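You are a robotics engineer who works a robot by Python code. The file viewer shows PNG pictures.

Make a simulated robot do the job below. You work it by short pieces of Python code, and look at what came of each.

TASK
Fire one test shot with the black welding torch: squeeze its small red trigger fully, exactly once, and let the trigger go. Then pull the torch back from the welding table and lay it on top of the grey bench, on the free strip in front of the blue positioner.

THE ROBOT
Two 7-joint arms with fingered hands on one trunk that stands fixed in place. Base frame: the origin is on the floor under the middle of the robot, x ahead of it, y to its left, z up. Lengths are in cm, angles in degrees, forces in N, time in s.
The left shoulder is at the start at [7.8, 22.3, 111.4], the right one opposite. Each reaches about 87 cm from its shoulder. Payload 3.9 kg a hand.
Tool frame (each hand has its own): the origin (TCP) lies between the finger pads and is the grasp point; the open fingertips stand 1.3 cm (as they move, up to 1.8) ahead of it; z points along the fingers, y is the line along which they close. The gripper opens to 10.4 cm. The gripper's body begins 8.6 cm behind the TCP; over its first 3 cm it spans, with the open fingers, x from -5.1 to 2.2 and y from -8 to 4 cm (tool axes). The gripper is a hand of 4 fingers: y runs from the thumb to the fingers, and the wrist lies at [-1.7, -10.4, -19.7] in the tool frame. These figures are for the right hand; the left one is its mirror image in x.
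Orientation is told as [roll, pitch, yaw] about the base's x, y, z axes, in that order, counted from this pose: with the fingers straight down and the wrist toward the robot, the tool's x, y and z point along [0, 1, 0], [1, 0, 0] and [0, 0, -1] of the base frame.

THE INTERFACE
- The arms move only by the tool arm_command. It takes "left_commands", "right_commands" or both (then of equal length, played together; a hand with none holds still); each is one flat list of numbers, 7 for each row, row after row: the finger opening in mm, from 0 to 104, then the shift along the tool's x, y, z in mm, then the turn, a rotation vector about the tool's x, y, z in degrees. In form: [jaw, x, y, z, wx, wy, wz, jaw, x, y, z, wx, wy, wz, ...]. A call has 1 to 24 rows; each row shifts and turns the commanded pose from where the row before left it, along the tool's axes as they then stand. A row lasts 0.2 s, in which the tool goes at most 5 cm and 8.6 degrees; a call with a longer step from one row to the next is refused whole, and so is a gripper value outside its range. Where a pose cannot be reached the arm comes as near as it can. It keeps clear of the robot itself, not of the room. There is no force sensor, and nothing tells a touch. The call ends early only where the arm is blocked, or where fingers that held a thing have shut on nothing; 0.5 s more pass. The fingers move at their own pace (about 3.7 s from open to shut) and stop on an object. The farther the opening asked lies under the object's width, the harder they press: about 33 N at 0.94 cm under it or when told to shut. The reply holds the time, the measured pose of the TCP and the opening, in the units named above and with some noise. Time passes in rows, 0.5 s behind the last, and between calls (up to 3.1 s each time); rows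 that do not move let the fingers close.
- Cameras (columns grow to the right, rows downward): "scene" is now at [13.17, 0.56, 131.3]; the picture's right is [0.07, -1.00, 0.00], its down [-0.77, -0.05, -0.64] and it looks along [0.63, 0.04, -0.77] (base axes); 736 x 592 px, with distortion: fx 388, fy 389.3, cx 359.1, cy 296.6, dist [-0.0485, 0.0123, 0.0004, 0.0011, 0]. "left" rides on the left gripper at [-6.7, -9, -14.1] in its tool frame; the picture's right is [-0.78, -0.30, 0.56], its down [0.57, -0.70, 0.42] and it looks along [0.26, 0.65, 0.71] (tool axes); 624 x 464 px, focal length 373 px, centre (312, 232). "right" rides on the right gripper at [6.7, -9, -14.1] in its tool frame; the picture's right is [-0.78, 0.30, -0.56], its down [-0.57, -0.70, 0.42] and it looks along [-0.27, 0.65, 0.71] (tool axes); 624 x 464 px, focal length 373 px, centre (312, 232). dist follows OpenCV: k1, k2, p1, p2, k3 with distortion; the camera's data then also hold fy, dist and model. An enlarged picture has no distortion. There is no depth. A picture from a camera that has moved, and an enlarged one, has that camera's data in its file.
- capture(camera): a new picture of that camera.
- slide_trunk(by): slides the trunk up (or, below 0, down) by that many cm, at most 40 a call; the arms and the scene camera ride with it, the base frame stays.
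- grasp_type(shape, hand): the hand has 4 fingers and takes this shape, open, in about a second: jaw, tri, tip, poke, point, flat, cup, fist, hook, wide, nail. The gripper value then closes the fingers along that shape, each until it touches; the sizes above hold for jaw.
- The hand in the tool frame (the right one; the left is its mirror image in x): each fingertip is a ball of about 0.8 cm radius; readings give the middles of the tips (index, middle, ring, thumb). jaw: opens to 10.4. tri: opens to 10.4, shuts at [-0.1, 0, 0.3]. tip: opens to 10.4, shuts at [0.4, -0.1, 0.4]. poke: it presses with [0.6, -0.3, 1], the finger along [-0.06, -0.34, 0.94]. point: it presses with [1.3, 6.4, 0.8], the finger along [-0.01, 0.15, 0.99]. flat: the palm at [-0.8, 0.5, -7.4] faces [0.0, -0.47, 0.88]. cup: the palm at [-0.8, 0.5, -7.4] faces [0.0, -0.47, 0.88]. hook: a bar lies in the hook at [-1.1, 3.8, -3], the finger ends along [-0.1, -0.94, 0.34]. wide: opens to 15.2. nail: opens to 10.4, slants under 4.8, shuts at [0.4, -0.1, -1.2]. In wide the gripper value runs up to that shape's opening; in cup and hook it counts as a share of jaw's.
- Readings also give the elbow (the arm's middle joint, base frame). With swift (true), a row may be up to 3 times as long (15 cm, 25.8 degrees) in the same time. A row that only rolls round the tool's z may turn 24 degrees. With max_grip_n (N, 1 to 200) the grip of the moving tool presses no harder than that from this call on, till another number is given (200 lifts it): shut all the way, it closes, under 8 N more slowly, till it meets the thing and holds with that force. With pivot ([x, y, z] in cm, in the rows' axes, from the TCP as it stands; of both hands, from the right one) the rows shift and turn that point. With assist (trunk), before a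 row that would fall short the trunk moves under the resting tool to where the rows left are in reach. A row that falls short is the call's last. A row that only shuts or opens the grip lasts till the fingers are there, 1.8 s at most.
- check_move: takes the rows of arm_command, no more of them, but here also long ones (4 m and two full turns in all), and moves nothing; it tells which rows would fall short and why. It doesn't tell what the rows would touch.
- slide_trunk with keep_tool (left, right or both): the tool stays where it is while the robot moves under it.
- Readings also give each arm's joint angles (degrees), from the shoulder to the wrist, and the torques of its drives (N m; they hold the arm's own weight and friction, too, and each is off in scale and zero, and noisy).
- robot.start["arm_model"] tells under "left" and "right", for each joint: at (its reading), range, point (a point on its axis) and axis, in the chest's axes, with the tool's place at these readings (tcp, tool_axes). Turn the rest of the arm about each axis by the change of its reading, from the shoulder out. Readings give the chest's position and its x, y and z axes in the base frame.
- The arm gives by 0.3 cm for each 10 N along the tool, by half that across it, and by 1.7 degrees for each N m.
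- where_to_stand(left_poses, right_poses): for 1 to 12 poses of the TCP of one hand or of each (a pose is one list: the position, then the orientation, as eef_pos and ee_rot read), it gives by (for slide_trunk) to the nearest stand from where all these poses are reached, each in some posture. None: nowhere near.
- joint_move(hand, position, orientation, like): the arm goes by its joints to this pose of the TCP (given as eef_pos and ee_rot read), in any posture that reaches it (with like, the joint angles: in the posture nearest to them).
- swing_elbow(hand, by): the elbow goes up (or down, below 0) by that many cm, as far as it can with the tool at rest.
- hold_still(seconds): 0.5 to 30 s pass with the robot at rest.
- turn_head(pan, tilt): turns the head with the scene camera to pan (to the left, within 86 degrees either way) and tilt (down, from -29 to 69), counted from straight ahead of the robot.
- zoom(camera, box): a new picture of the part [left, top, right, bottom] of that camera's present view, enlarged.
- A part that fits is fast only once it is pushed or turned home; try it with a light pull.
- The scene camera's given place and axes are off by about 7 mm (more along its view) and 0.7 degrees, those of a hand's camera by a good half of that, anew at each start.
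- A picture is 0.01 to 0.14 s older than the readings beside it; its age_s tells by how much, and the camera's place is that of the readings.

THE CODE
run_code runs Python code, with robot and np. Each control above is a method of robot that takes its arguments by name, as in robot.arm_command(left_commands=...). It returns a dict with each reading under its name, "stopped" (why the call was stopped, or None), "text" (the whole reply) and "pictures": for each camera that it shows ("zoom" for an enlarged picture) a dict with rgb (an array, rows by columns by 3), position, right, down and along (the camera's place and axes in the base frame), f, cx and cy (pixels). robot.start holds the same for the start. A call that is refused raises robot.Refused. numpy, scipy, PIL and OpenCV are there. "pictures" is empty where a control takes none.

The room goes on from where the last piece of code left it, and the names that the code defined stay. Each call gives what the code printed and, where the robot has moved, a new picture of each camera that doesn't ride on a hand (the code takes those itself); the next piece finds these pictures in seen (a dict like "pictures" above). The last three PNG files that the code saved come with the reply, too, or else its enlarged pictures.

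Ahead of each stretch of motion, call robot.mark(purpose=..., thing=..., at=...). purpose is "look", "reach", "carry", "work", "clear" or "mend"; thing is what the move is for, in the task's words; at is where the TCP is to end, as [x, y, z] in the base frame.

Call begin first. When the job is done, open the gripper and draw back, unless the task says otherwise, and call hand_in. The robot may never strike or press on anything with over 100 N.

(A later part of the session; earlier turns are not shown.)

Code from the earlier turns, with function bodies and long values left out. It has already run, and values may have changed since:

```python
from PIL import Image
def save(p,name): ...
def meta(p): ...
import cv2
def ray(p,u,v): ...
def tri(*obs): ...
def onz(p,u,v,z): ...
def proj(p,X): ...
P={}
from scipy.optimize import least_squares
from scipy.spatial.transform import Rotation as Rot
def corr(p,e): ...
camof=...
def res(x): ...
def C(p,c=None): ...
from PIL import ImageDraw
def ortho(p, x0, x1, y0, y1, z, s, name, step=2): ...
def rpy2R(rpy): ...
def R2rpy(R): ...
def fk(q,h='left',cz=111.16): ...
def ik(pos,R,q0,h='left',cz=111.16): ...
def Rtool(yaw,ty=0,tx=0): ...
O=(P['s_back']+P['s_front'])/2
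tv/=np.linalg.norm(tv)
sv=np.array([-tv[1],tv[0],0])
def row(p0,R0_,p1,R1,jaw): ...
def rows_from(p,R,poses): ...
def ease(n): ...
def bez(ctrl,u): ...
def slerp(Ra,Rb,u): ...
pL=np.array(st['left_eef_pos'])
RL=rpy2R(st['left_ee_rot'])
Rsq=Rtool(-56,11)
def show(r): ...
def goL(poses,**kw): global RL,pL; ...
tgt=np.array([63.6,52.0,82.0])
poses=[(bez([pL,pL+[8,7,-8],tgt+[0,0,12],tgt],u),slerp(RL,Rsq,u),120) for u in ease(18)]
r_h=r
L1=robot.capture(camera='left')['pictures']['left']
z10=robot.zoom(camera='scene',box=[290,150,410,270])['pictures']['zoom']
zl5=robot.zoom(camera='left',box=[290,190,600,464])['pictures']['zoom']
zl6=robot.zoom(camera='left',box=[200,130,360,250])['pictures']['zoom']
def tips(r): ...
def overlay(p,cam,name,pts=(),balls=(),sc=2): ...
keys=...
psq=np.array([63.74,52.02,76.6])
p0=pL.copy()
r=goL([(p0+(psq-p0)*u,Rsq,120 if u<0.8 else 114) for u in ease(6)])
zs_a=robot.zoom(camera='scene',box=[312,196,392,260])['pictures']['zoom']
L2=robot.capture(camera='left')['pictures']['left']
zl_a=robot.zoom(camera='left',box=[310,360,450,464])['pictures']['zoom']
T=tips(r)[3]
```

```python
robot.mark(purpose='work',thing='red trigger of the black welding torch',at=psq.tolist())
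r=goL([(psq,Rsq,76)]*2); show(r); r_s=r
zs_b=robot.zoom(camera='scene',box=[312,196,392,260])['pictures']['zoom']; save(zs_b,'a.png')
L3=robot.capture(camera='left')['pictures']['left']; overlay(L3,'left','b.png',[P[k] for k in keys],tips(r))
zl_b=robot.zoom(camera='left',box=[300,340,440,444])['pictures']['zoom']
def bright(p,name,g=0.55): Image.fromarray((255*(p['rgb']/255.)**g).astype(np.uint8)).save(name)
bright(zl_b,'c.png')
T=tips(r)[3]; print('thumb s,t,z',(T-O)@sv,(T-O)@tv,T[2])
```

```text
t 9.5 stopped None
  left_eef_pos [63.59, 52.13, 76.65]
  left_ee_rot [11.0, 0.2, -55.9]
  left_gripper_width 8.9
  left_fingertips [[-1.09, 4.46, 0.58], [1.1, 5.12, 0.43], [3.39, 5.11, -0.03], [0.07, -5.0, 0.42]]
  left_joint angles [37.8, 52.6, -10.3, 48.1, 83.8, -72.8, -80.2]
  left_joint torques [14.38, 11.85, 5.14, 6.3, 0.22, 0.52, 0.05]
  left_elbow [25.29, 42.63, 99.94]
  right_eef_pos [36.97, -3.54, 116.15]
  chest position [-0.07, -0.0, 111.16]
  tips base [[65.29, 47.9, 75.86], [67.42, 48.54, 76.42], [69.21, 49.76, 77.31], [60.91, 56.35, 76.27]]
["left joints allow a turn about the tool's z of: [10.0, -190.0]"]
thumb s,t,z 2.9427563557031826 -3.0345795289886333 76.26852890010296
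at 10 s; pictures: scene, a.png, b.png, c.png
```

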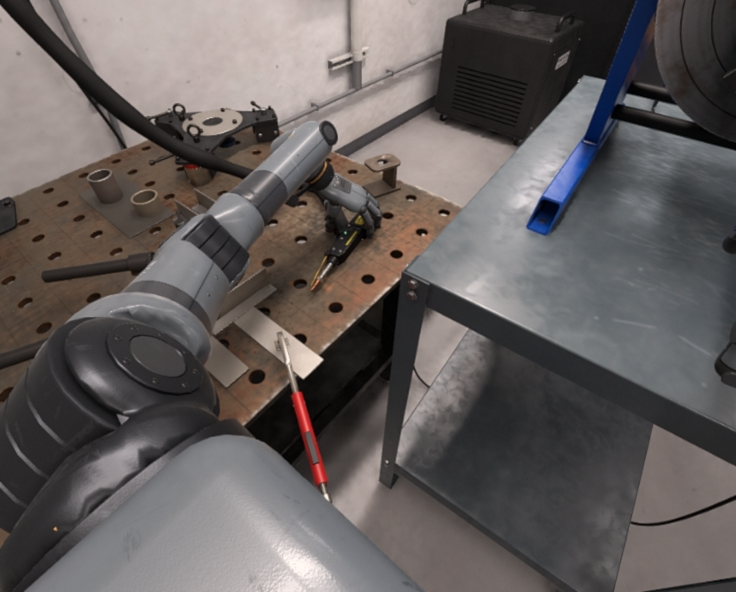

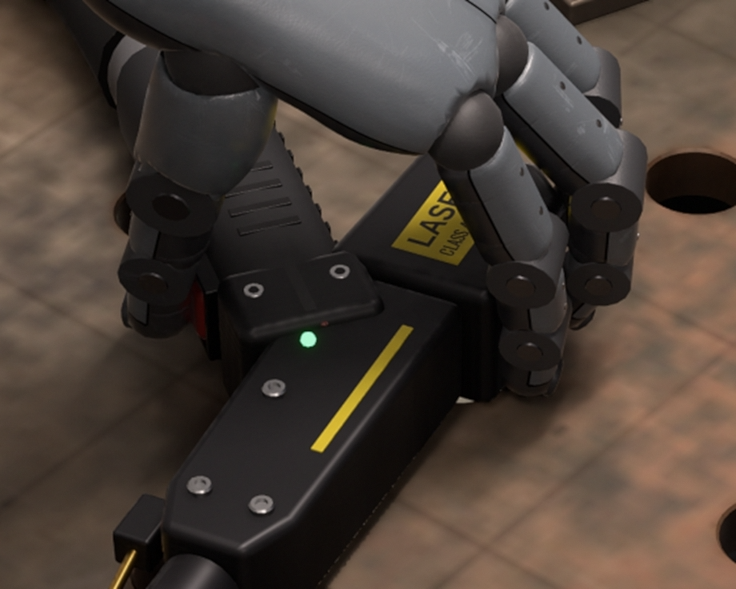

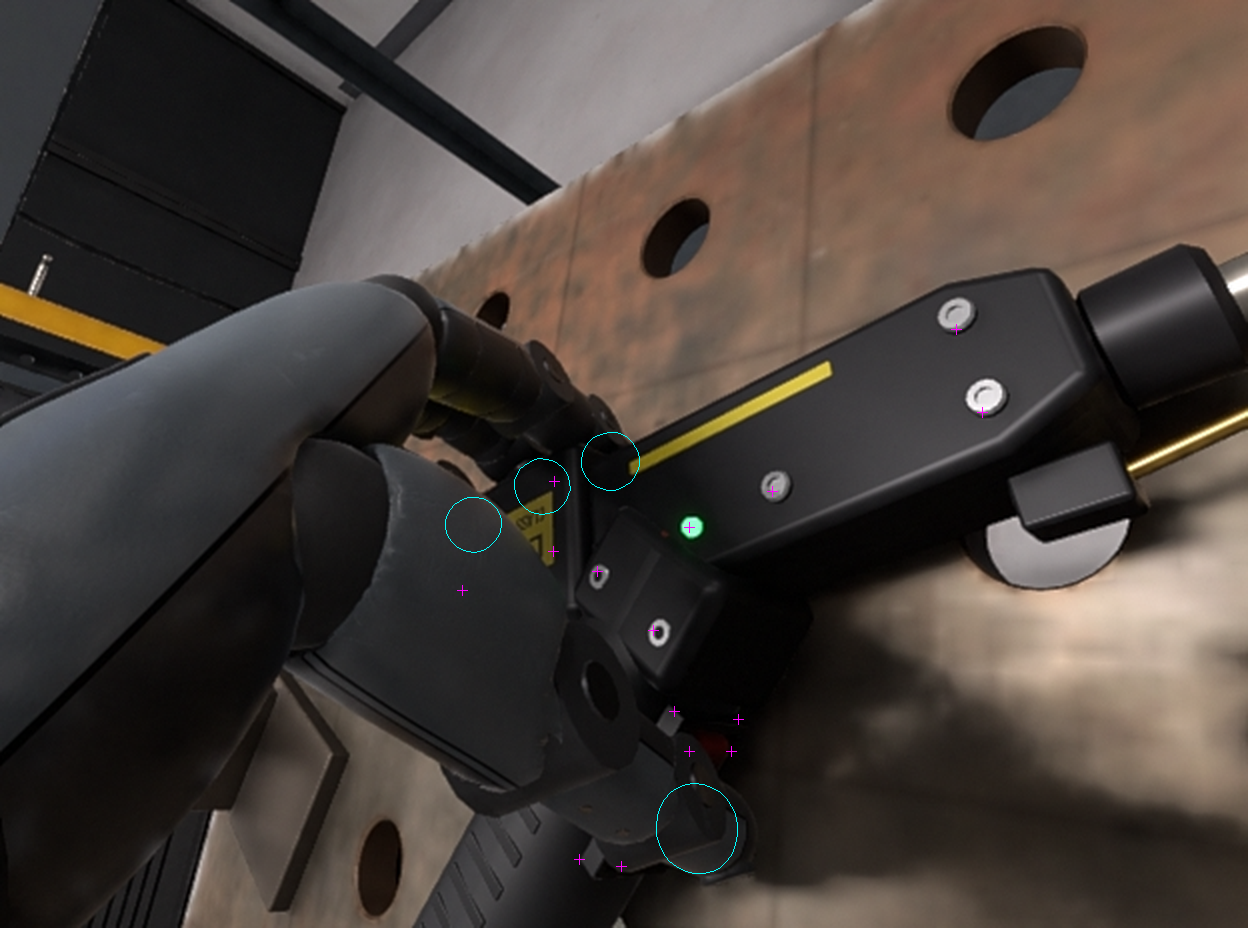

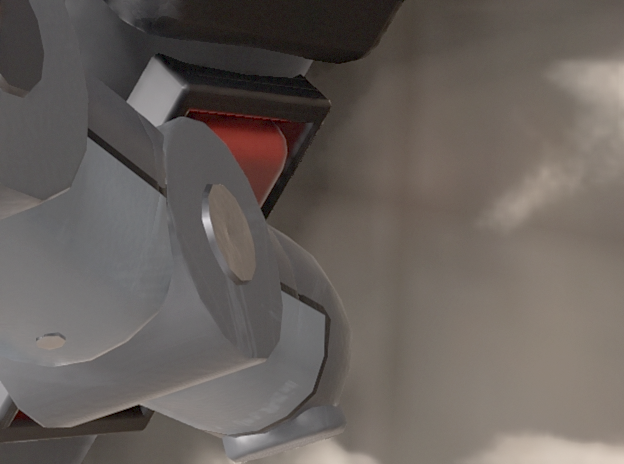

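```python
rr=robot.zoom(camera='scene',box=[322,216,346,236]); zs_c=rr['pictures']['zoom']; bright(zs_c,'a.png')
zl_c=robot.zoom(camera='left',box=[325,345,395,397])['pictures']['zoom']; bright(zl_c,'b.png',0.45)
print(rr['text'])
# the released picture, warped to the same window
def rewin(src,dst):
    k=src['f']/dst['f']; H,W=dst['rgb'].shape[:2]
    M=np.array([[k,0,src['cx']-k*dst['cx']],[0,k,src['cy']-k*dst['cy']]])
    return {'rgb':cv2.warpAffine(src['rgb'],M,(W,H),flags=cv2.INTER_CUBIC|cv2.WARP_INVERSE_MAP)}
bright({'rgb':np.hstack([rewin(L2,zl_c)['rgb'],rewin(zl_b,zl_c)['rgb'],zl_c['rgb']])},'b.png',0.45)
bright({'rgb':np.hstack([rewin(zs_a,zs_c)['rgb'],zs_c['rgb']])},'a.png',0.5)
```

```text
14.90 times; it has an f, cx and cy of its own
at 10 s; pictures: b.png, a.png
```

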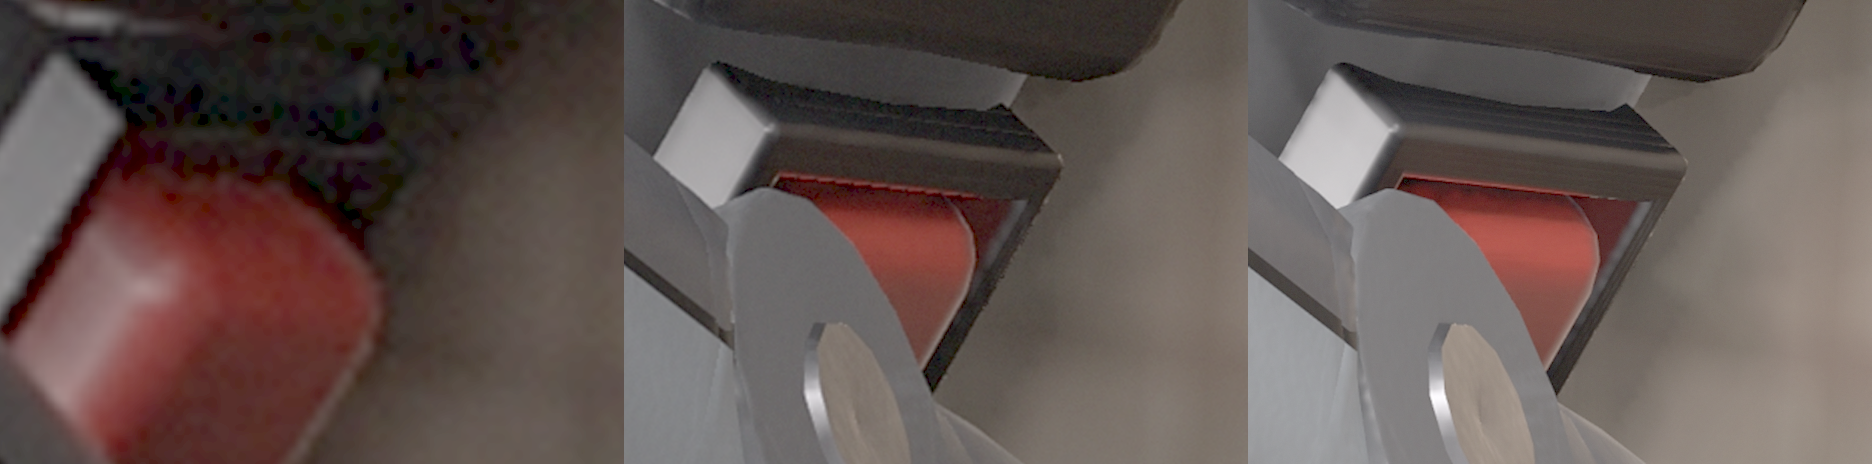

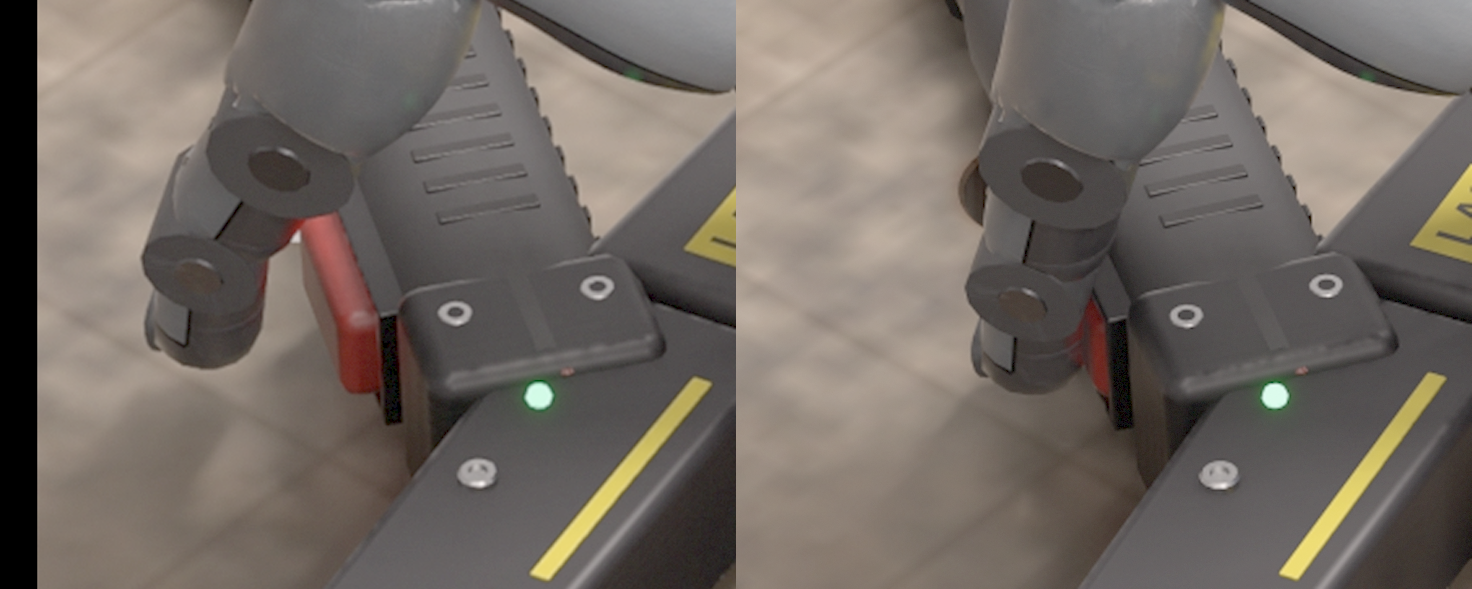

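```python
Cs=lambda p:C(p,'scene'); Cl=lambda p:C(p,'left')
hn=tri((Cs(zs_c),1111-736,319),(Cl(zl_c),1398-1248,126)); hb=tri((Cs(zs_c),1115-736,429),(Cl(zl_c),1686-1248,160))
cap=tri((Cs(zs_c),1021-736,303),(Cl(zl_b),232,233))
sb=tri((Cs(zs_c),1326-736,285),(Cl(L3),299,288)); sf=tri((Cs(zs_c),1186-736,315),(Cl(L3),329,316))
s4=tri((Cs(zs_b),261,504),(Cl(L3),478,157))
print(hn,hb,cap,sb,sf,s4,sep='\n')
a1=np.arctan2(*(sb[0]-s4[0])[[1,0]]); a0=np.arctan2(*(P['s_back']-P['s4'])[[1,0]]); print('turn',np.degrees(a1-a0))
Rz=Rot.from_euler('z',a1-a0).as_matrix(); s2,t2=Rz@sv,Rz@tv
Rm=rpy2R(r_s['left_ee_rot']); capt=Rm.T@(cap[0]-r_s['left_eef_pos']); print('cap in tool',capt)
kn=np.array(r_s['left_eef_pos'])+Rm@np.array([0,capt[1],capt[2]])
for nm,X in [('knuckle',kn),('tip',tips(r_s)[3]),('hb',hb[0])]:
    d=X-hn[0]; print(nm,round(d@s2,2),round(d@t2,2),round(d[2],2))
# trigger's lower silhouette, as offset from the housing face
for nm,p,uv,h,ss,tt in [('pressed',Cl(zl_c),(1570-1248,325),hb[0],s2,t2),('pressed',Cs(zs_c),(354,370),hb[0],s2,t2),('free',Cs(zs_c),(337,370),P['hous_near_bot'],sv,tv),('free',Cl(zl_c),(345,385),P['hous_near_bot'],sv,tv)]:
    X=onz(p,*uv,h[2]+0.4); print(nm,round((X-h)@ss,2),round((X-h)@tt,2))
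save(robot.zoom(camera='scene',box=[250,240,370,340])['pictures']['zoom'],'a.png')
```

```text
(array([60.59, 54.36, 77.43]), [0.051476380342177074, 0.051476380342189924])
(array([60.51, 54.34, 75.39]), [0.03242035171333977, 0.032420351713323886])
(array([59.75, 55.42, 77.71]), [0.051700096881257096, 0.051700096881246396])
(array([62.59, 51.71, 78.24]), [0.0067259099845220684, 0.006725909984474874])
(array([60.71, 52.87, 78.23]), [0.012661215835210087, 0.012661215835223446])
(array([55.07, 47.61, 78.11]), [0.039715813569676385, 0.039715813569679265])
turn 2.544236607759305
cap in tool [-1.11 -4.88 -1.28]
knuckle 1.45 -0.82 0.49
tip 1.86 -0.77 -1.16
hb -0.06 -0.06 -2.05
pressed 0.8 -0.19
pressed 1.05 -0.06
free 1.02 -0.56
free 0.85 -0.71
at 10 s; pictures: a.png
```

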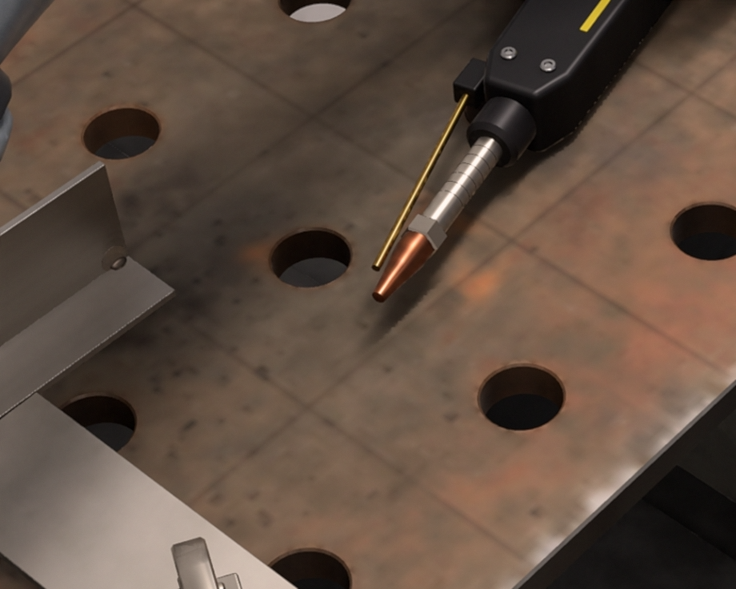

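```python
def crop(p,box,k,g=0.45):
    im=Image.fromarray((255*(p['rgb']/255.)**g).astype(np.uint8)).crop(box); return im.resize((im.width*k,im.height*k),Image.LANCZOS)
crop(zl_a,(0,0,320,240),4).save('a.png')
crop(zl_c,(0,20,520,440),2).save('b.png')
zs_d=robot.zoom(camera='scene',box=[322,212,346,236])['pictures']['zoom']
print(zs_d['f'],zs_c['f'])
crop(zs_c,(200,200,460,450),4,0.5).save('c.png')
```

```text
5781.6 5781.6
at 10 s; pictures: a.png, b.png, c.png
```

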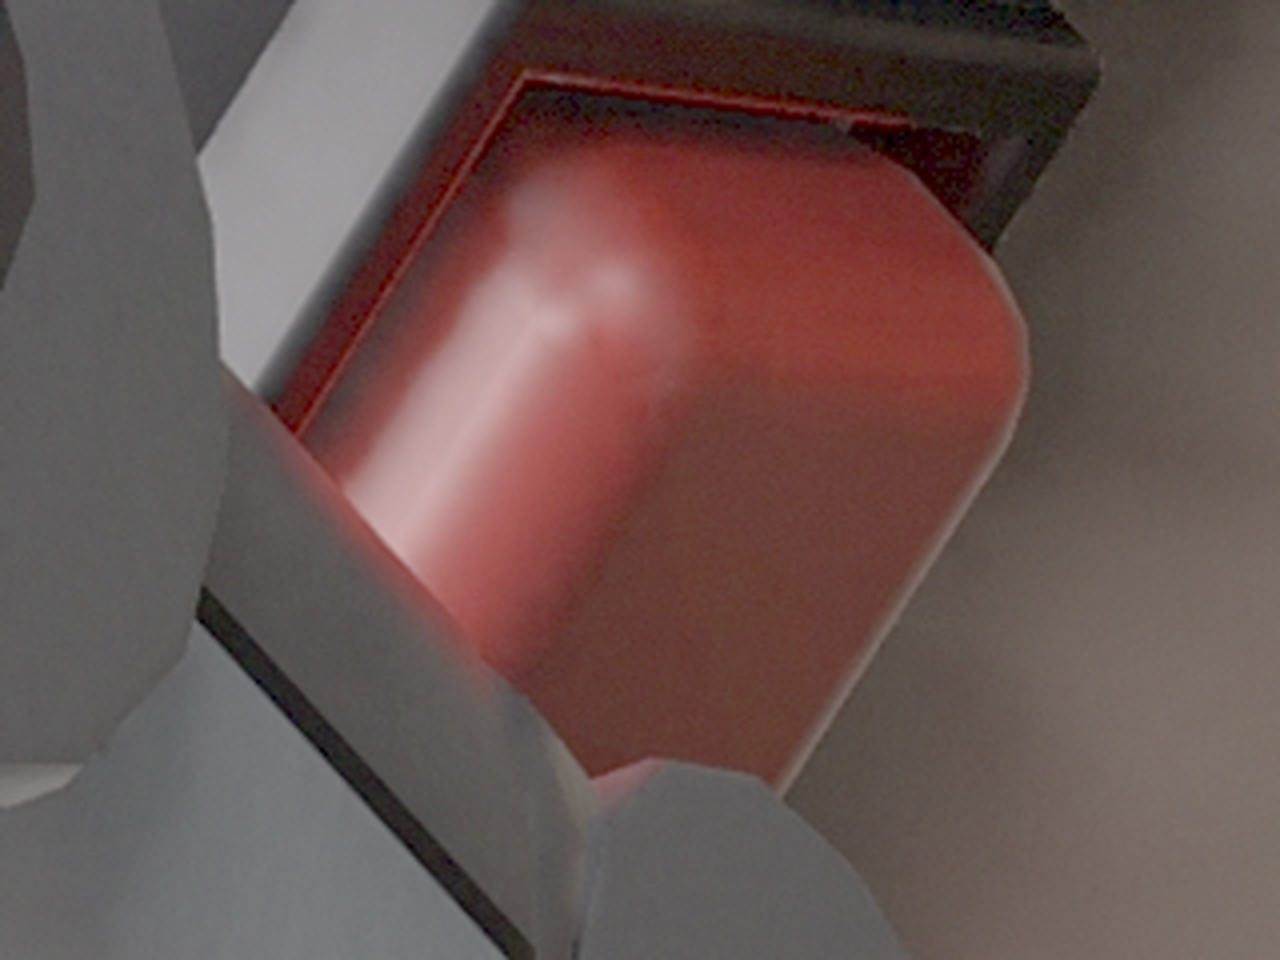

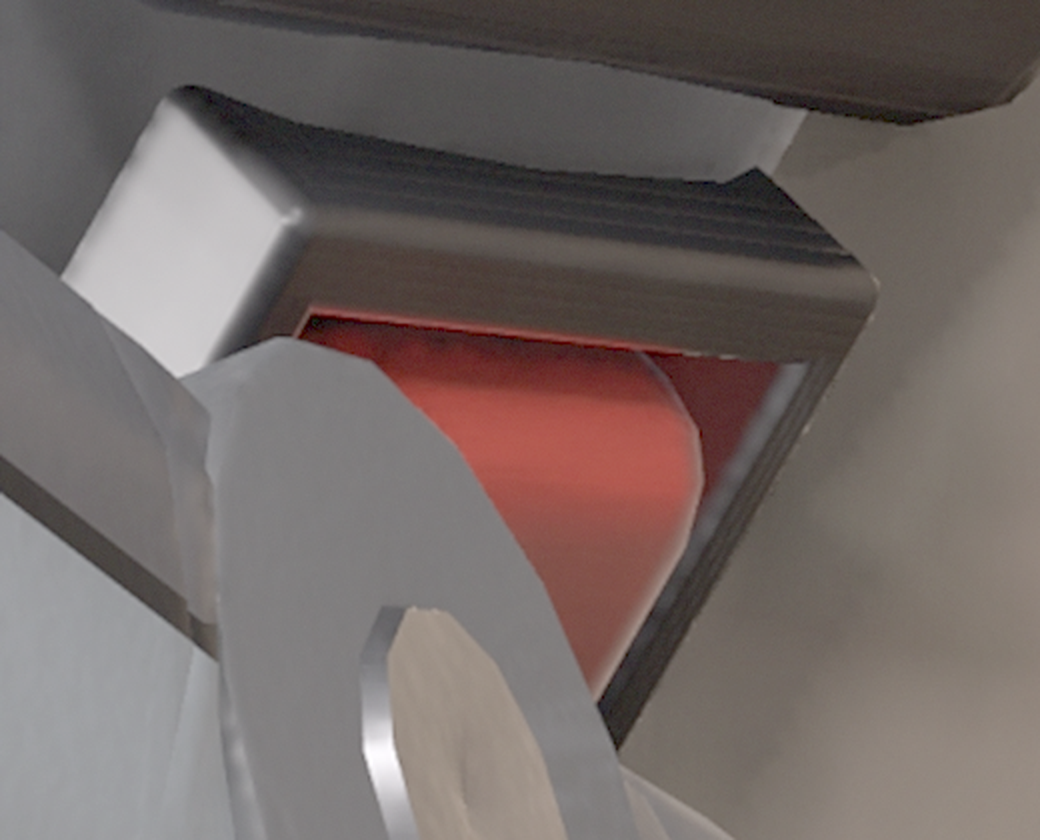

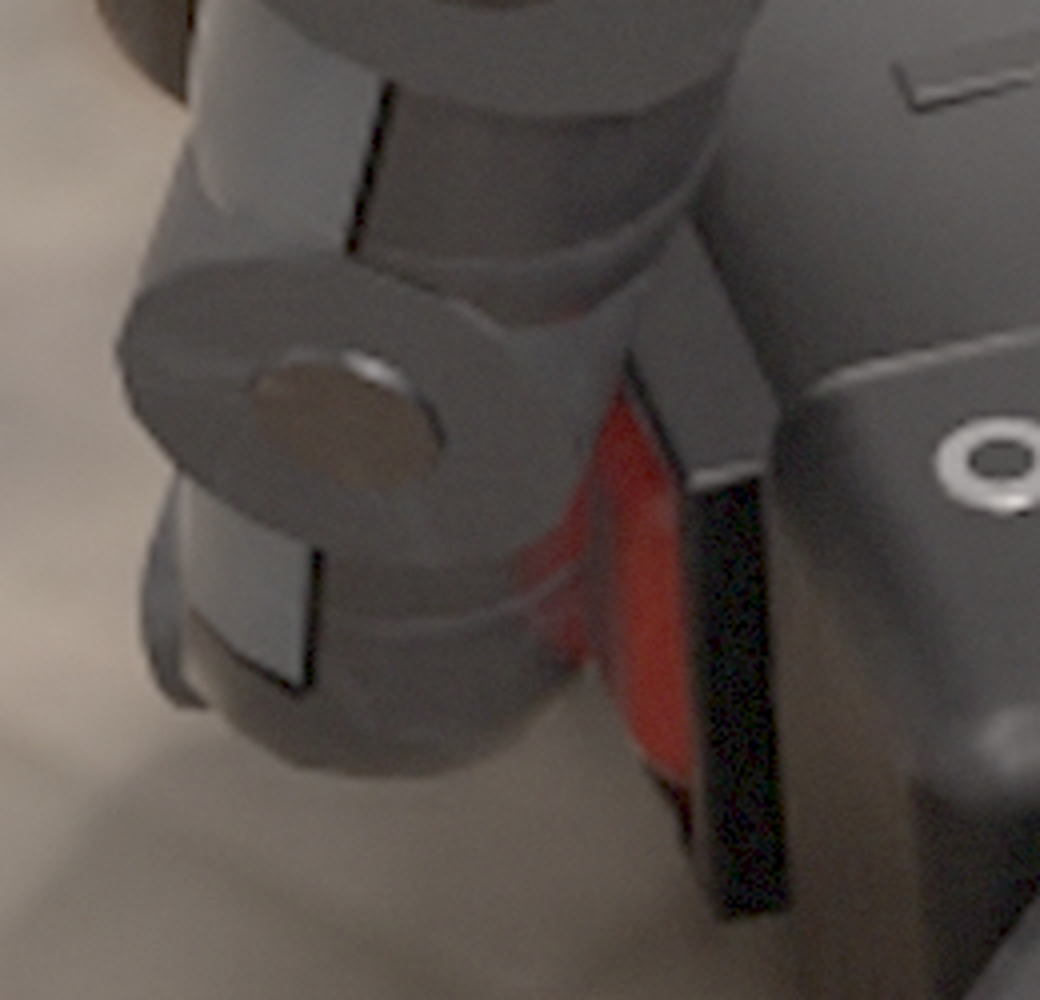

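```python
out=[]
for p,cor,sil,ss,tt in [(Cl(zl_a),(1100/4,68/4),[(935/4,550/4),(815/4,745/4)],sv,tv),(Cl(zl_c),(878/2,288/2+20),[(665/2,583/2+20),(612/2,680/2+20)],s2,t2)]:
    h=onz(p,*cor,75.45)
    for uv in sil:
        X=onz(p,*uv,76.0); print(round((X-h)@ss,3),round((X-h)@tt,3))
```

```text
0.863 -0.627
1.397 -0.638
0.658 -0.243
0.913 -0.25
at 10 s; pictures: none, as the robot has not moved
```

```python
robot.mark(purpose='clear',thing='red trigger of the black welding torch',at=psq.tolist())
r=goL([(psq,Rsq,114)]); show(r); r_o=r
zs_e=robot.zoom(camera='scene',box=[300,196,400,276])['pictures']['zoom']; bright(zs_e,'a.png',0.7)
L4=robot.capture(camera='left')['pictures']['left']; overlay(L4,'left','b.png',[P[k] for k in keys],tips(r))
q=Cl(L4); q['rgb']=(255*(L4['rgb']/255.)**0.5).astype(np.uint8); ortho(q,51,69,42,60,78.0,52,'c.png',1)
```

```text
t 11.7 stopped None
  left_eef_pos [63.74, 51.99, 76.52]
  left_ee_rot [10.8, -0.1, -56.0]
  left_gripper_width 11.33
  left_fingertips [[-1.3, 6.26, 0.0], [1.12, 6.44, 0.09], [3.51, 6.52, -0.3], [0.0, -6.46, -0.04]]
  left_joint angles [38.2, 52.4, -10.3, 47.4, 84.0, -72.9, -80.6]
  left_joint torques [14.54, 11.93, 4.86, 5.98, 0.01, 0.27, 0.01]
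  left_elbow [25.35, 42.75, 100.24]
  right_eef_pos [37.02, -3.52, 116.14]
  chest position [-0.02, 0.01, 111.16]
  tips base [[66.18, 46.09, 76.29], [68.27, 47.28, 76.65], [70.2, 48.48, 77.48], [60.12, 57.34, 76.55]]
["left joints allow a turn about the tool's z of: [10.0, -190.0]"]
at 12 s; pictures: scene, a.png, b.png, c.png
```

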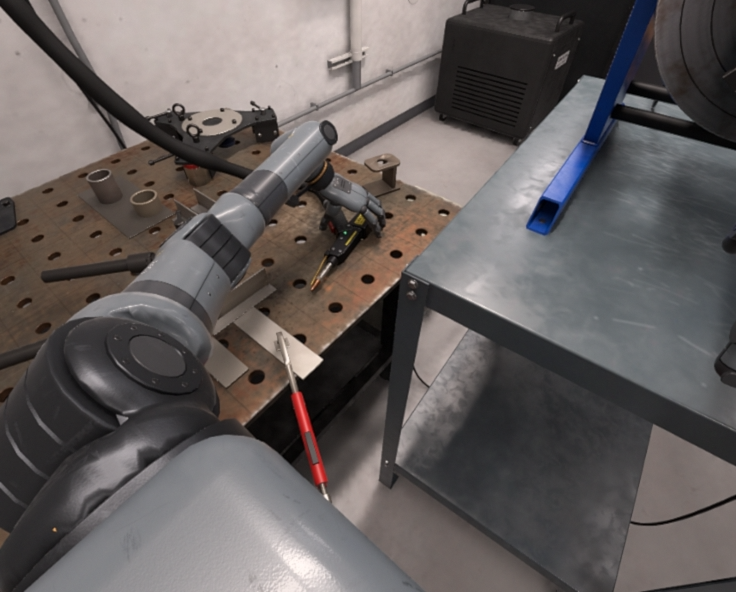

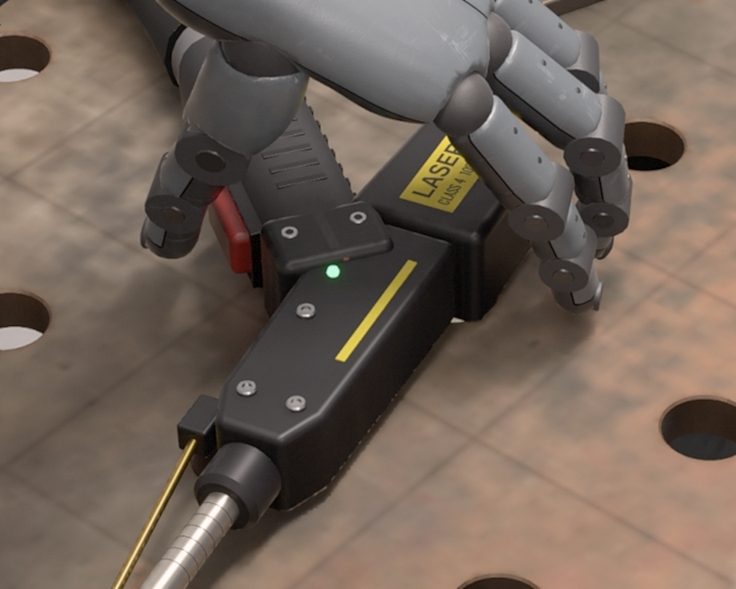

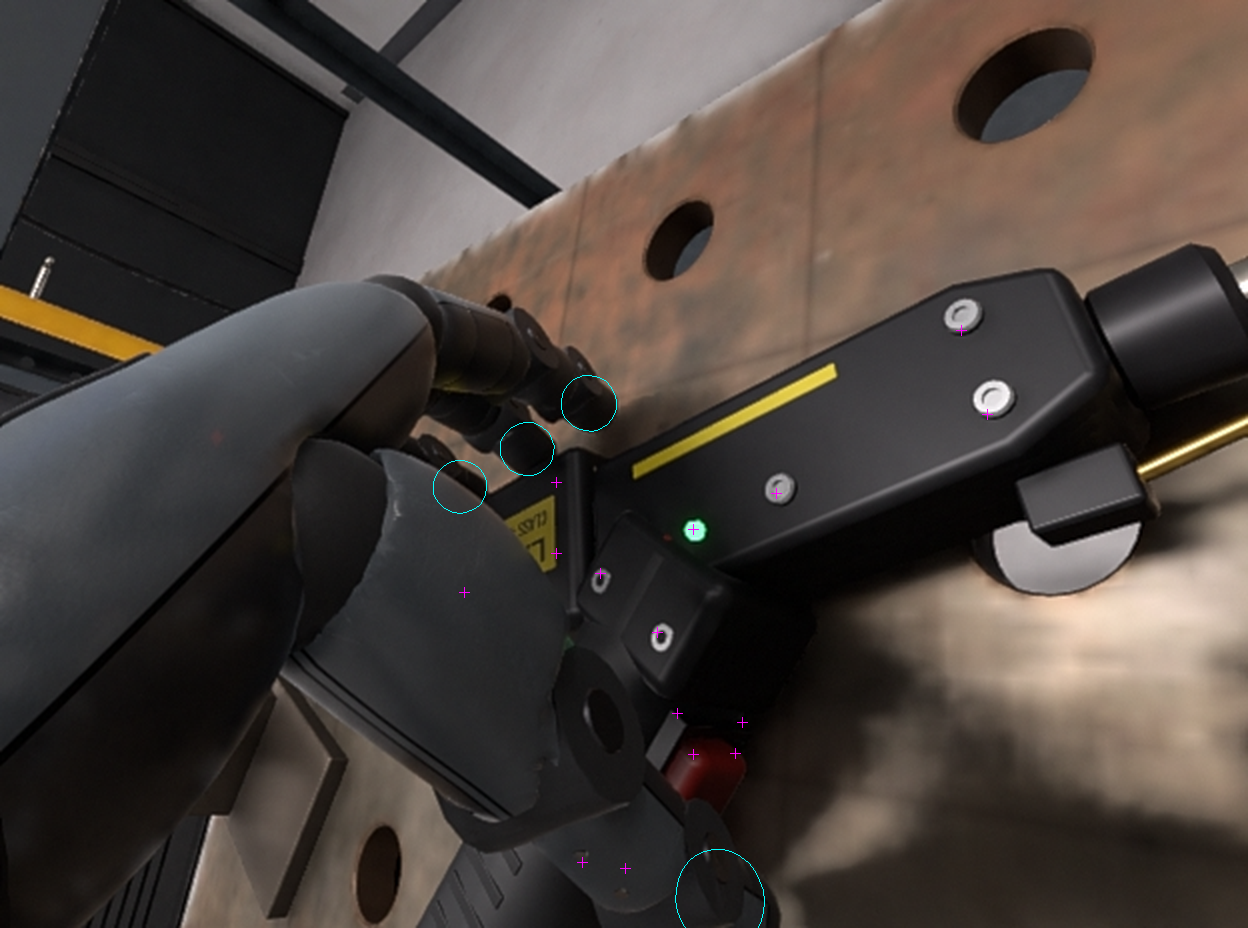

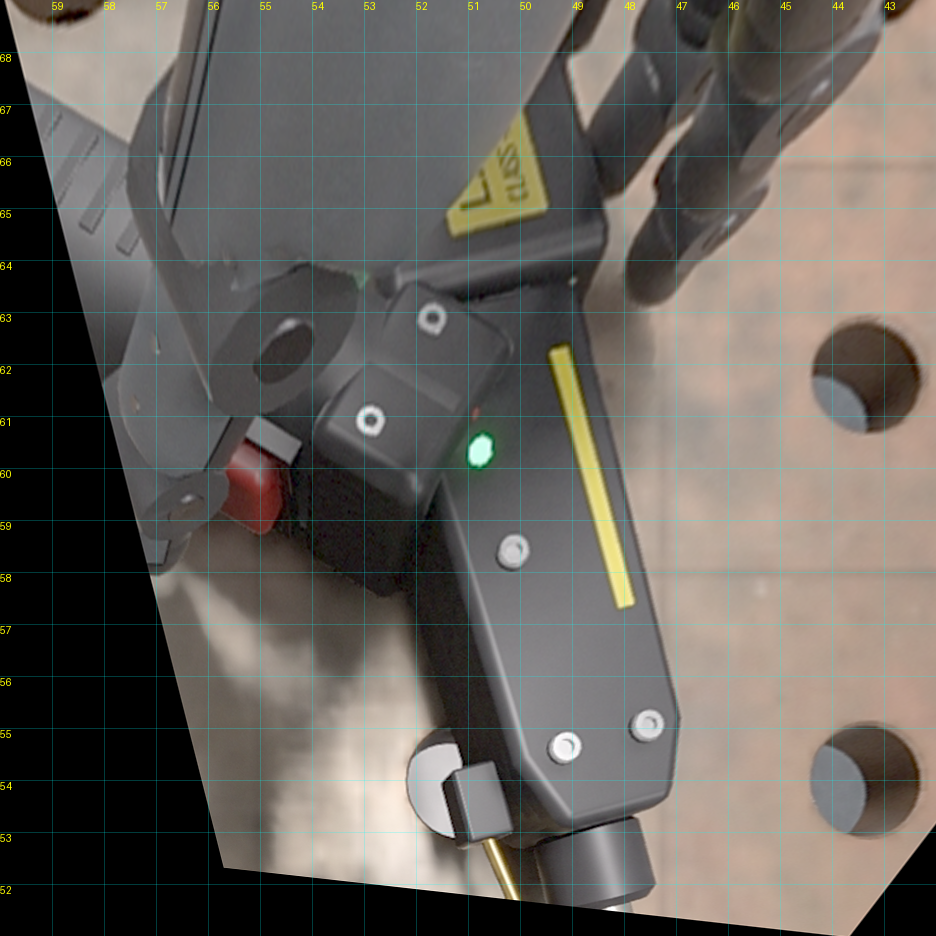

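```python
piv=np.array([60.4,50.75]); R2=Rz[:2,:2]
def now(p): return (np.array(p,float)-piv)@R2.T+piv
def st(s_,t_): return (O+s_*sv+t_*tv)[:2]
polys={'block':now([(63.4,52.35),(68.5,53.1),(69.1,50.3),(68.2,48.8),(64.0,48.0)]),
'body':np.array([(54.5,50.0),(59.4,51.55),(63.2,52),(63.7,48.95),(55.2,46.95),(53.6,47.2),(53.2,49)]),
'junc':now([st(-1.7,-1.9),st(1.1,-1.9),st(1.1,1.9),st(-1.7,1.9)]),
'trig':now([st(1.1,-2.75),st(4.7,-2.75),st(4.7,-1),st(1.1,-1)])}
def clear2(X): return {k:round(-cv2.pointPolygonTest((v*100).astype(np.float32),(float(X[0]*100),float(X[1]*100)),True)/100-0.8,1) for k,v in polys.items()}
def tipmodel(w):
    h=w/20+0.8; return np.array([[-1.1,h,0.5],[1.1,h,0.5],[3.35,h,0.1],[0,-h,0.4]])
Rg=Rtool(-73,7); pg=np.array([58.72,49.55,76.9])
ws=[114,114,110,104,98,92,86,80,72]
poses=[(bez([psq,psq+[-2.6,-1.7,0.2],pg],u),slerp(Rsq,Rg,u),w) for u,w in zip(ease(9),ws)]
for p,R,w in poses+[(pg,Rg,50),(pg,Rg,35)]:
    T=tipmodel(w)@R.T+p; print(w,[min(clear2(t).values()) for t in T],'thumb',clear2(T[3]))
print(robot.check_move(left_commands=rows_from(pL,RL,poses))['text'])
```

```text
114 [1.9, 1.1, 1.0, 0.5] thumb {'block': 5.1, 'body': 4.9, 'junc': 2.4, 'trig': 0.5}
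114 [2.1, 1.4, 0.9, 0.7] thumb {'block': 5.1, 'body': 4.7, 'junc': 2.3, 'trig': 0.7}
110 [2.2, 1.6, 1.0, 0.8] thumb {'block': 5.0, 'body': 4.3, 'junc': 2.0, 'trig': 0.8}
104 [2.5, 1.6, 1.1, 0.8] thumb {'block': 4.9, 'body': 3.8, 'junc': 1.8, 'trig': 0.8}
98 [2.9, 1.7, 1.3, 0.9] thumb {'block': 4.9, 'body': 3.3, 'junc': 1.8, 'trig': 0.9}
92 [2.8, 2.2, 1.3, 1.1] thumb {'block': 5.1, 'body': 2.9, 'junc': 1.9, 'trig': 1.1}
86 [2.6, 2.4, 1.3, 1.4] thumb {'block': 5.2, 'body': 2.6, 'junc': 1.9, 'trig': 1.4}
80 [2.3, 2.2, 1.4, 1.7] thumb {'block': 5.3, 'body': 2.3, 'junc': 1.9, 'trig': 1.7}
72 [1.9, 1.8, 1.3, 1.7] thumb {'block': 5.2, 'body': 1.9, 'junc': 1.7, 'trig': 1.8}
50 [0.8, 0.7, 0.5, 0.8] thumb {'block': 4.7, 'body': 0.8, 'junc': 0.9, 'trig': 2.1}
35 [0.1, -0.1, -0.2, 0.0] thumb {'block': 4.5, 'body': 0.0, 'junc': 0.4, 'trig': 2.5}
every row is in reach
left fingertips at the last pose, as now bent (base frame): [[59.4, 43.2, 76.8], [61.7, 43.7, 77.0], [64.0, 44.4, 77.7], [56.9, 55.8, 77.0]]
at 12 s; pictures: scene
```

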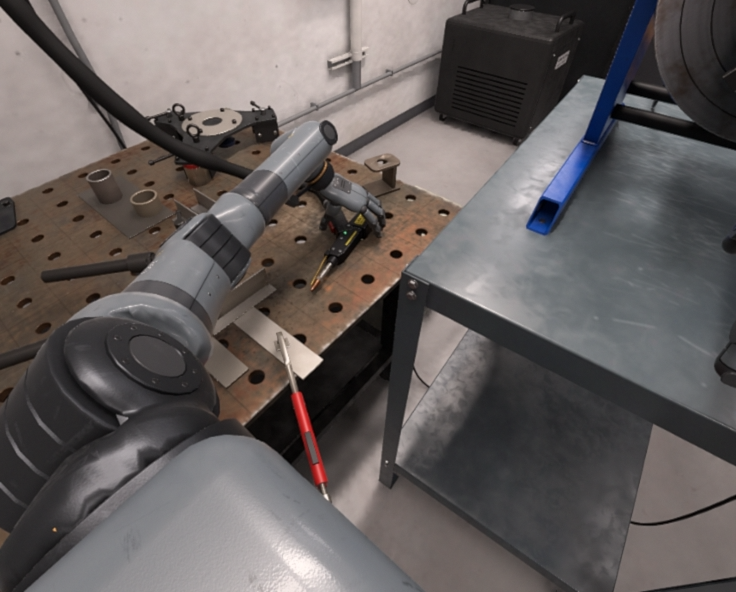

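```python
robot.mark(purpose='reach',thing='black welding torch',at=pg.tolist())
r=goL(poses+[(pg,Rg,0),(pg,Rg,0)]); show(r); r_g=r
zs_f=robot.zoom(camera='scene',box=[300,196,400,276])['pictures']['zoom']; bright(zs_f,'a.png',0.7)
L5=robot.capture(camera='left')['pictures']['left']; bright(L5,'b.png',0.7)
```

```text
t 16.8 stopped None
  left_eef_pos [58.83, 49.51, 76.91]
  left_ee_rot [7.1, -0.2, -73.1]
  left_gripper_width 2.68
  left_fingertips [[-0.91, 2.31, 0.39], [1.09, 2.4, 0.43], [3.21, 2.53, -0.11], [0.01, -2.15, 0.29]]
  left_joint angles [33.5, 54.7, -8.9, 54.8, 89.4, -85.9, -89.4]
  left_joint torques [13.17, 13.09, 5.68, 5.69, -0.14, 0.17, 0.03]
  left_elbow [23.55, 43.83, 99.78]
  right_eef_pos [37.02, -3.55, 116.14]
  chest position [-0.02, -0.0, 111.16]
  tips base [[58.68, 47.05, 76.42], [60.61, 47.54, 76.63], [62.6, 48.01, 77.42], [58.25, 51.58, 76.62]]
["left joints allow a turn about the tool's z of: [20.0, -240.0]"]
at 17 s; pictures: scene, a.png, b.png
```

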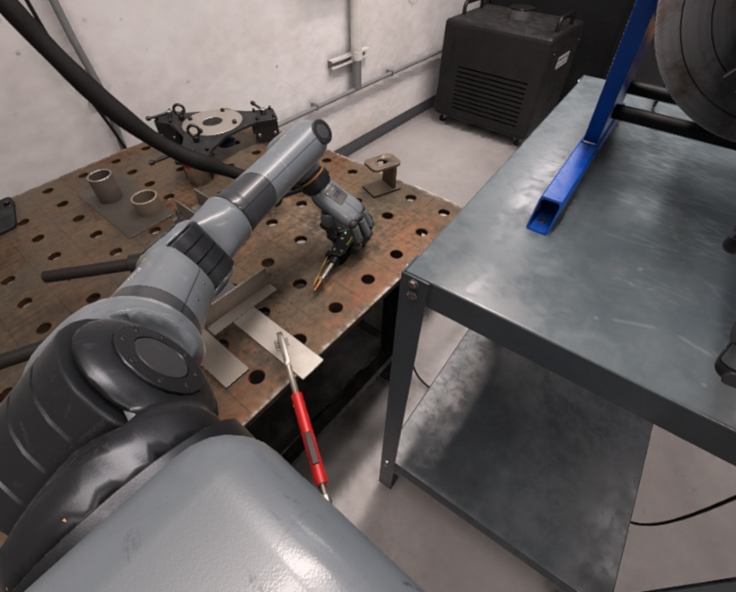

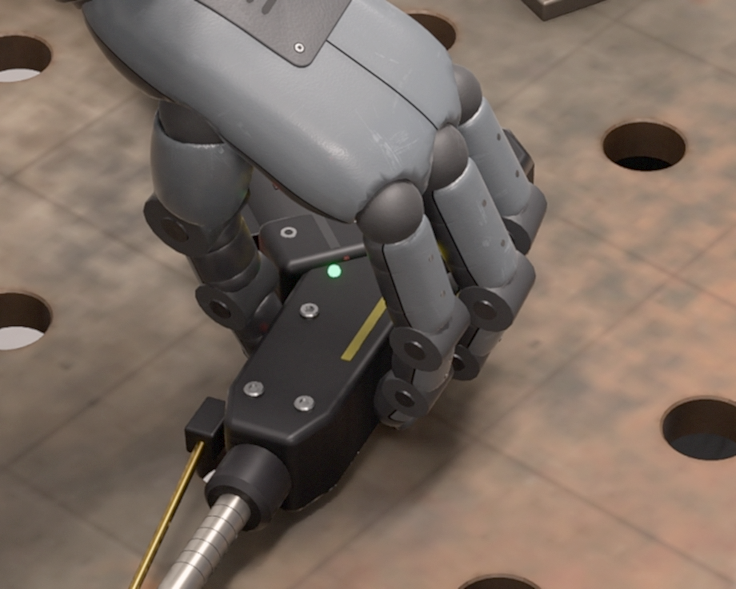

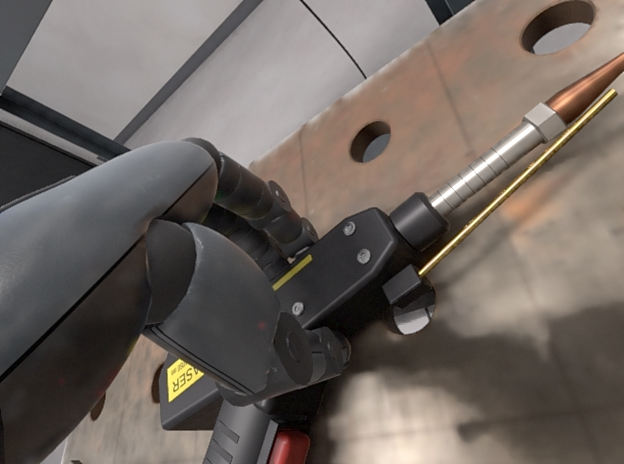

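```python
robot.mark(purpose='carry',thing='black welding torch',at=[56.3,3,97.0])
r=goL([(pg+np.array([-0.5,0,4.5])*u,Rg,0) for u in ease(5)]); show(r); r_l=r
zs_g=robot.zoom(camera='scene',box=[280,160,420,290])['pictures']['zoom']; bright(zs_g,'a.png',0.7)
L6=robot.capture(camera='left')['pictures']['left']; bright({'rgb':np.hstack([L5['rgb'],L6['rgb']])},'b.png',0.7)
```

```text
t 18.4 stopped None
  left_eef_pos [58.17, 49.66, 81.32]
  left_ee_rot [7.0, -0.4, -72.9]
  left_gripper_width 2.5
  left_fingertips [[-0.91, 2.31, 0.39], [1.09, 2.4, 0.43], [3.2, 2.28, 0.0], [-0.14, -2.35, 0.26]]
  left_joint angles [31.5, 59.6, -8.0, 62.2, 93.4, -87.8, -83.9]
  left_joint torques [16.48, 15.75, 8.97, 6.95, 0.2, 0.55, -0.15]
  left_elbow [21.93, 45.59, 100.94]
  right_eef_pos [37.05, -3.3, 115.98]
  chest position [0.09, 0.2, 111.18]
  tips base [[58.03, 47.2, 80.84], [59.96, 47.7, 81.04], [61.88, 48.42, 81.73], [57.38, 51.87, 81.03]]
["left joints allow a turn about the tool's z of: [30.0, -250.0]"]
at 18 s; pictures: scene, a.png, b.png
```

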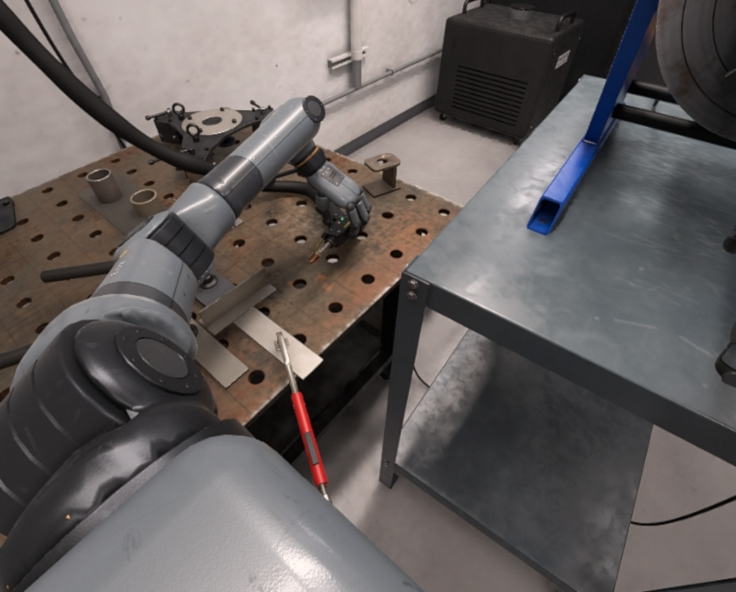

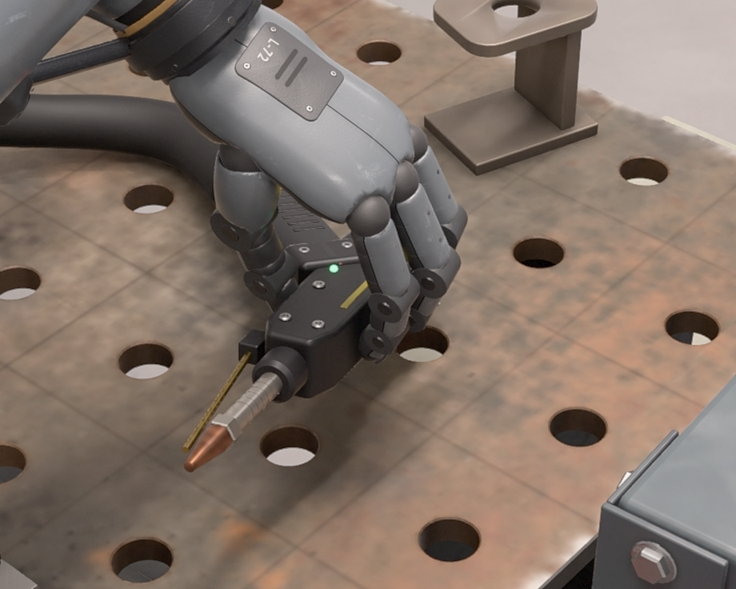

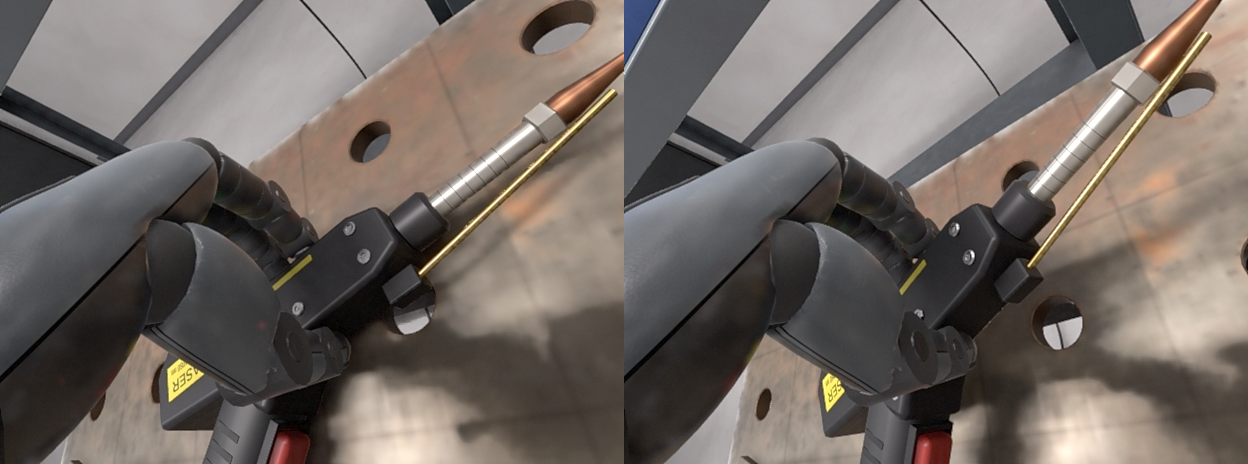

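```python
Pm={k:P[k].copy() for k in P}
Pm['hend']=O+12.3*sv+[0,0,76.45-O[2]]
Pm['rear']=np.array([69.0,50.6,74.6]); Pm['com']=np.array([61.7,51.7,76.45]); Pm['trig']=np.array([61.23,56.15,76.45])
c0=np.array([60.,50,76.45])
def fitpose(obs,x0=np.zeros(6)):
    def T(x,X): return Rot.from_rotvec(x[3:]).apply(X-c0)+c0+x[:3]
    def f(x): return np.concatenate([(proj(p,T(x,Pm[k]))[0]-[u,v])/p['f']*np.linalg.norm(T(x,Pm[k])-p['position']) for p,k,u,v in obs])
    s=least_squares(f,x0); 
    print('rms',np.sqrt(np.mean(s.fun**2)).round(3),'rotvec',np.degrees(s.x[3:]),'up',Rot.from_rotvec(s.x[3:]).apply([0,0,1]))
    for k in ['tip','led','hend','rear','com','trig']: print('  ',k,T(s.x,Pm[k]))
    return s.x,(lambda X:T(s.x,np.array(X,float)))
a=Cs(zs_f); b=Cl(L5)
xg,Tg=fitpose([(a,'led',334,271),(a,'s3',309,311),(a,'s4',304,403),(a,'s5',253,389),(a,'s_front',288,232),(b,'s3',298,309),(b,'s4',349,229),(b,'s5',363,256),(b,'wire',614,92)])
a=Cs(zs_g); b=Cl(L6)
xl,Tl=fitpose([(a,'led',333.5,268),(a,'s3',319,284.5),(a,'s4',318.5,324),(a,'s5',285,317),(a,'s_front',304,249.5),(a,'tip',188,468),(a,'wire',186,448),(b,'s3',918-624,314),(b,'s4',954-624,229),(b,'s5',968-624,257),(b,'wire',1206-624,35)])
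def wrench(r1,r0):
    q=np.array(r1['left_joint angles']); p,R,pts,axs=fk(q)
    J=np.array([np.r_[np.cross(a,(p-pt)/100),a] for a,pt in zip(axs,pts)])
    dt=np.array(r1['left_joint torques'])-r0['left_joint torques']
    W=np.array([1,1,1,1,4,4,8.])
    w=np.linalg.lstsq(J*W[:,None],dt*W,rcond=None)[0]; print('hand exerts',w,'resid',J@w-dt); print('per N up',J[:,2])
wrench(r_l,r_g)
L7=robot.capture(camera='left')['pictures']['left']; bright({'rgb':np.hstack([L6['rgb'],L7['rgb']])},'b.png',0.7)
```

```text
rms 0.035 rotvec [1.63 1.29 3.91] up [ 0.02 -0.03  1.  ]
   tip [44.17 45.1  76.75]
   led [60.29 50.67 78.11]
   hend [67.72 62.92 76.75]
   rear [68.82 51.21 74.55]
   com [61.51 51.76 76.59]
   trig [60.74 56.16 76.73]
rms 0.07 rotvec [-4.64 12.13  6.  ] up [0.21 0.09 0.97]
   tip [44.11 44.9  84.12]
   led [59.9  51.08 81.84]
   hend [66.33 63.29 77.78]
   rear [67.61 51.44 76.72]
   com [60.77 52.01 80.  ]
   trig [59.81 56.37 79.8 ]
hand exerts [-2.43  0.51  7.54 -0.05 -0.78  0.16] resid [ 0.06  0.31 -0.51 -0.    0.03  0.02 -0.  ]
per N up [0.49 0.31 0.31 0.19 0.05 0.02 0.01]
at 18 s; pictures: b.png
```

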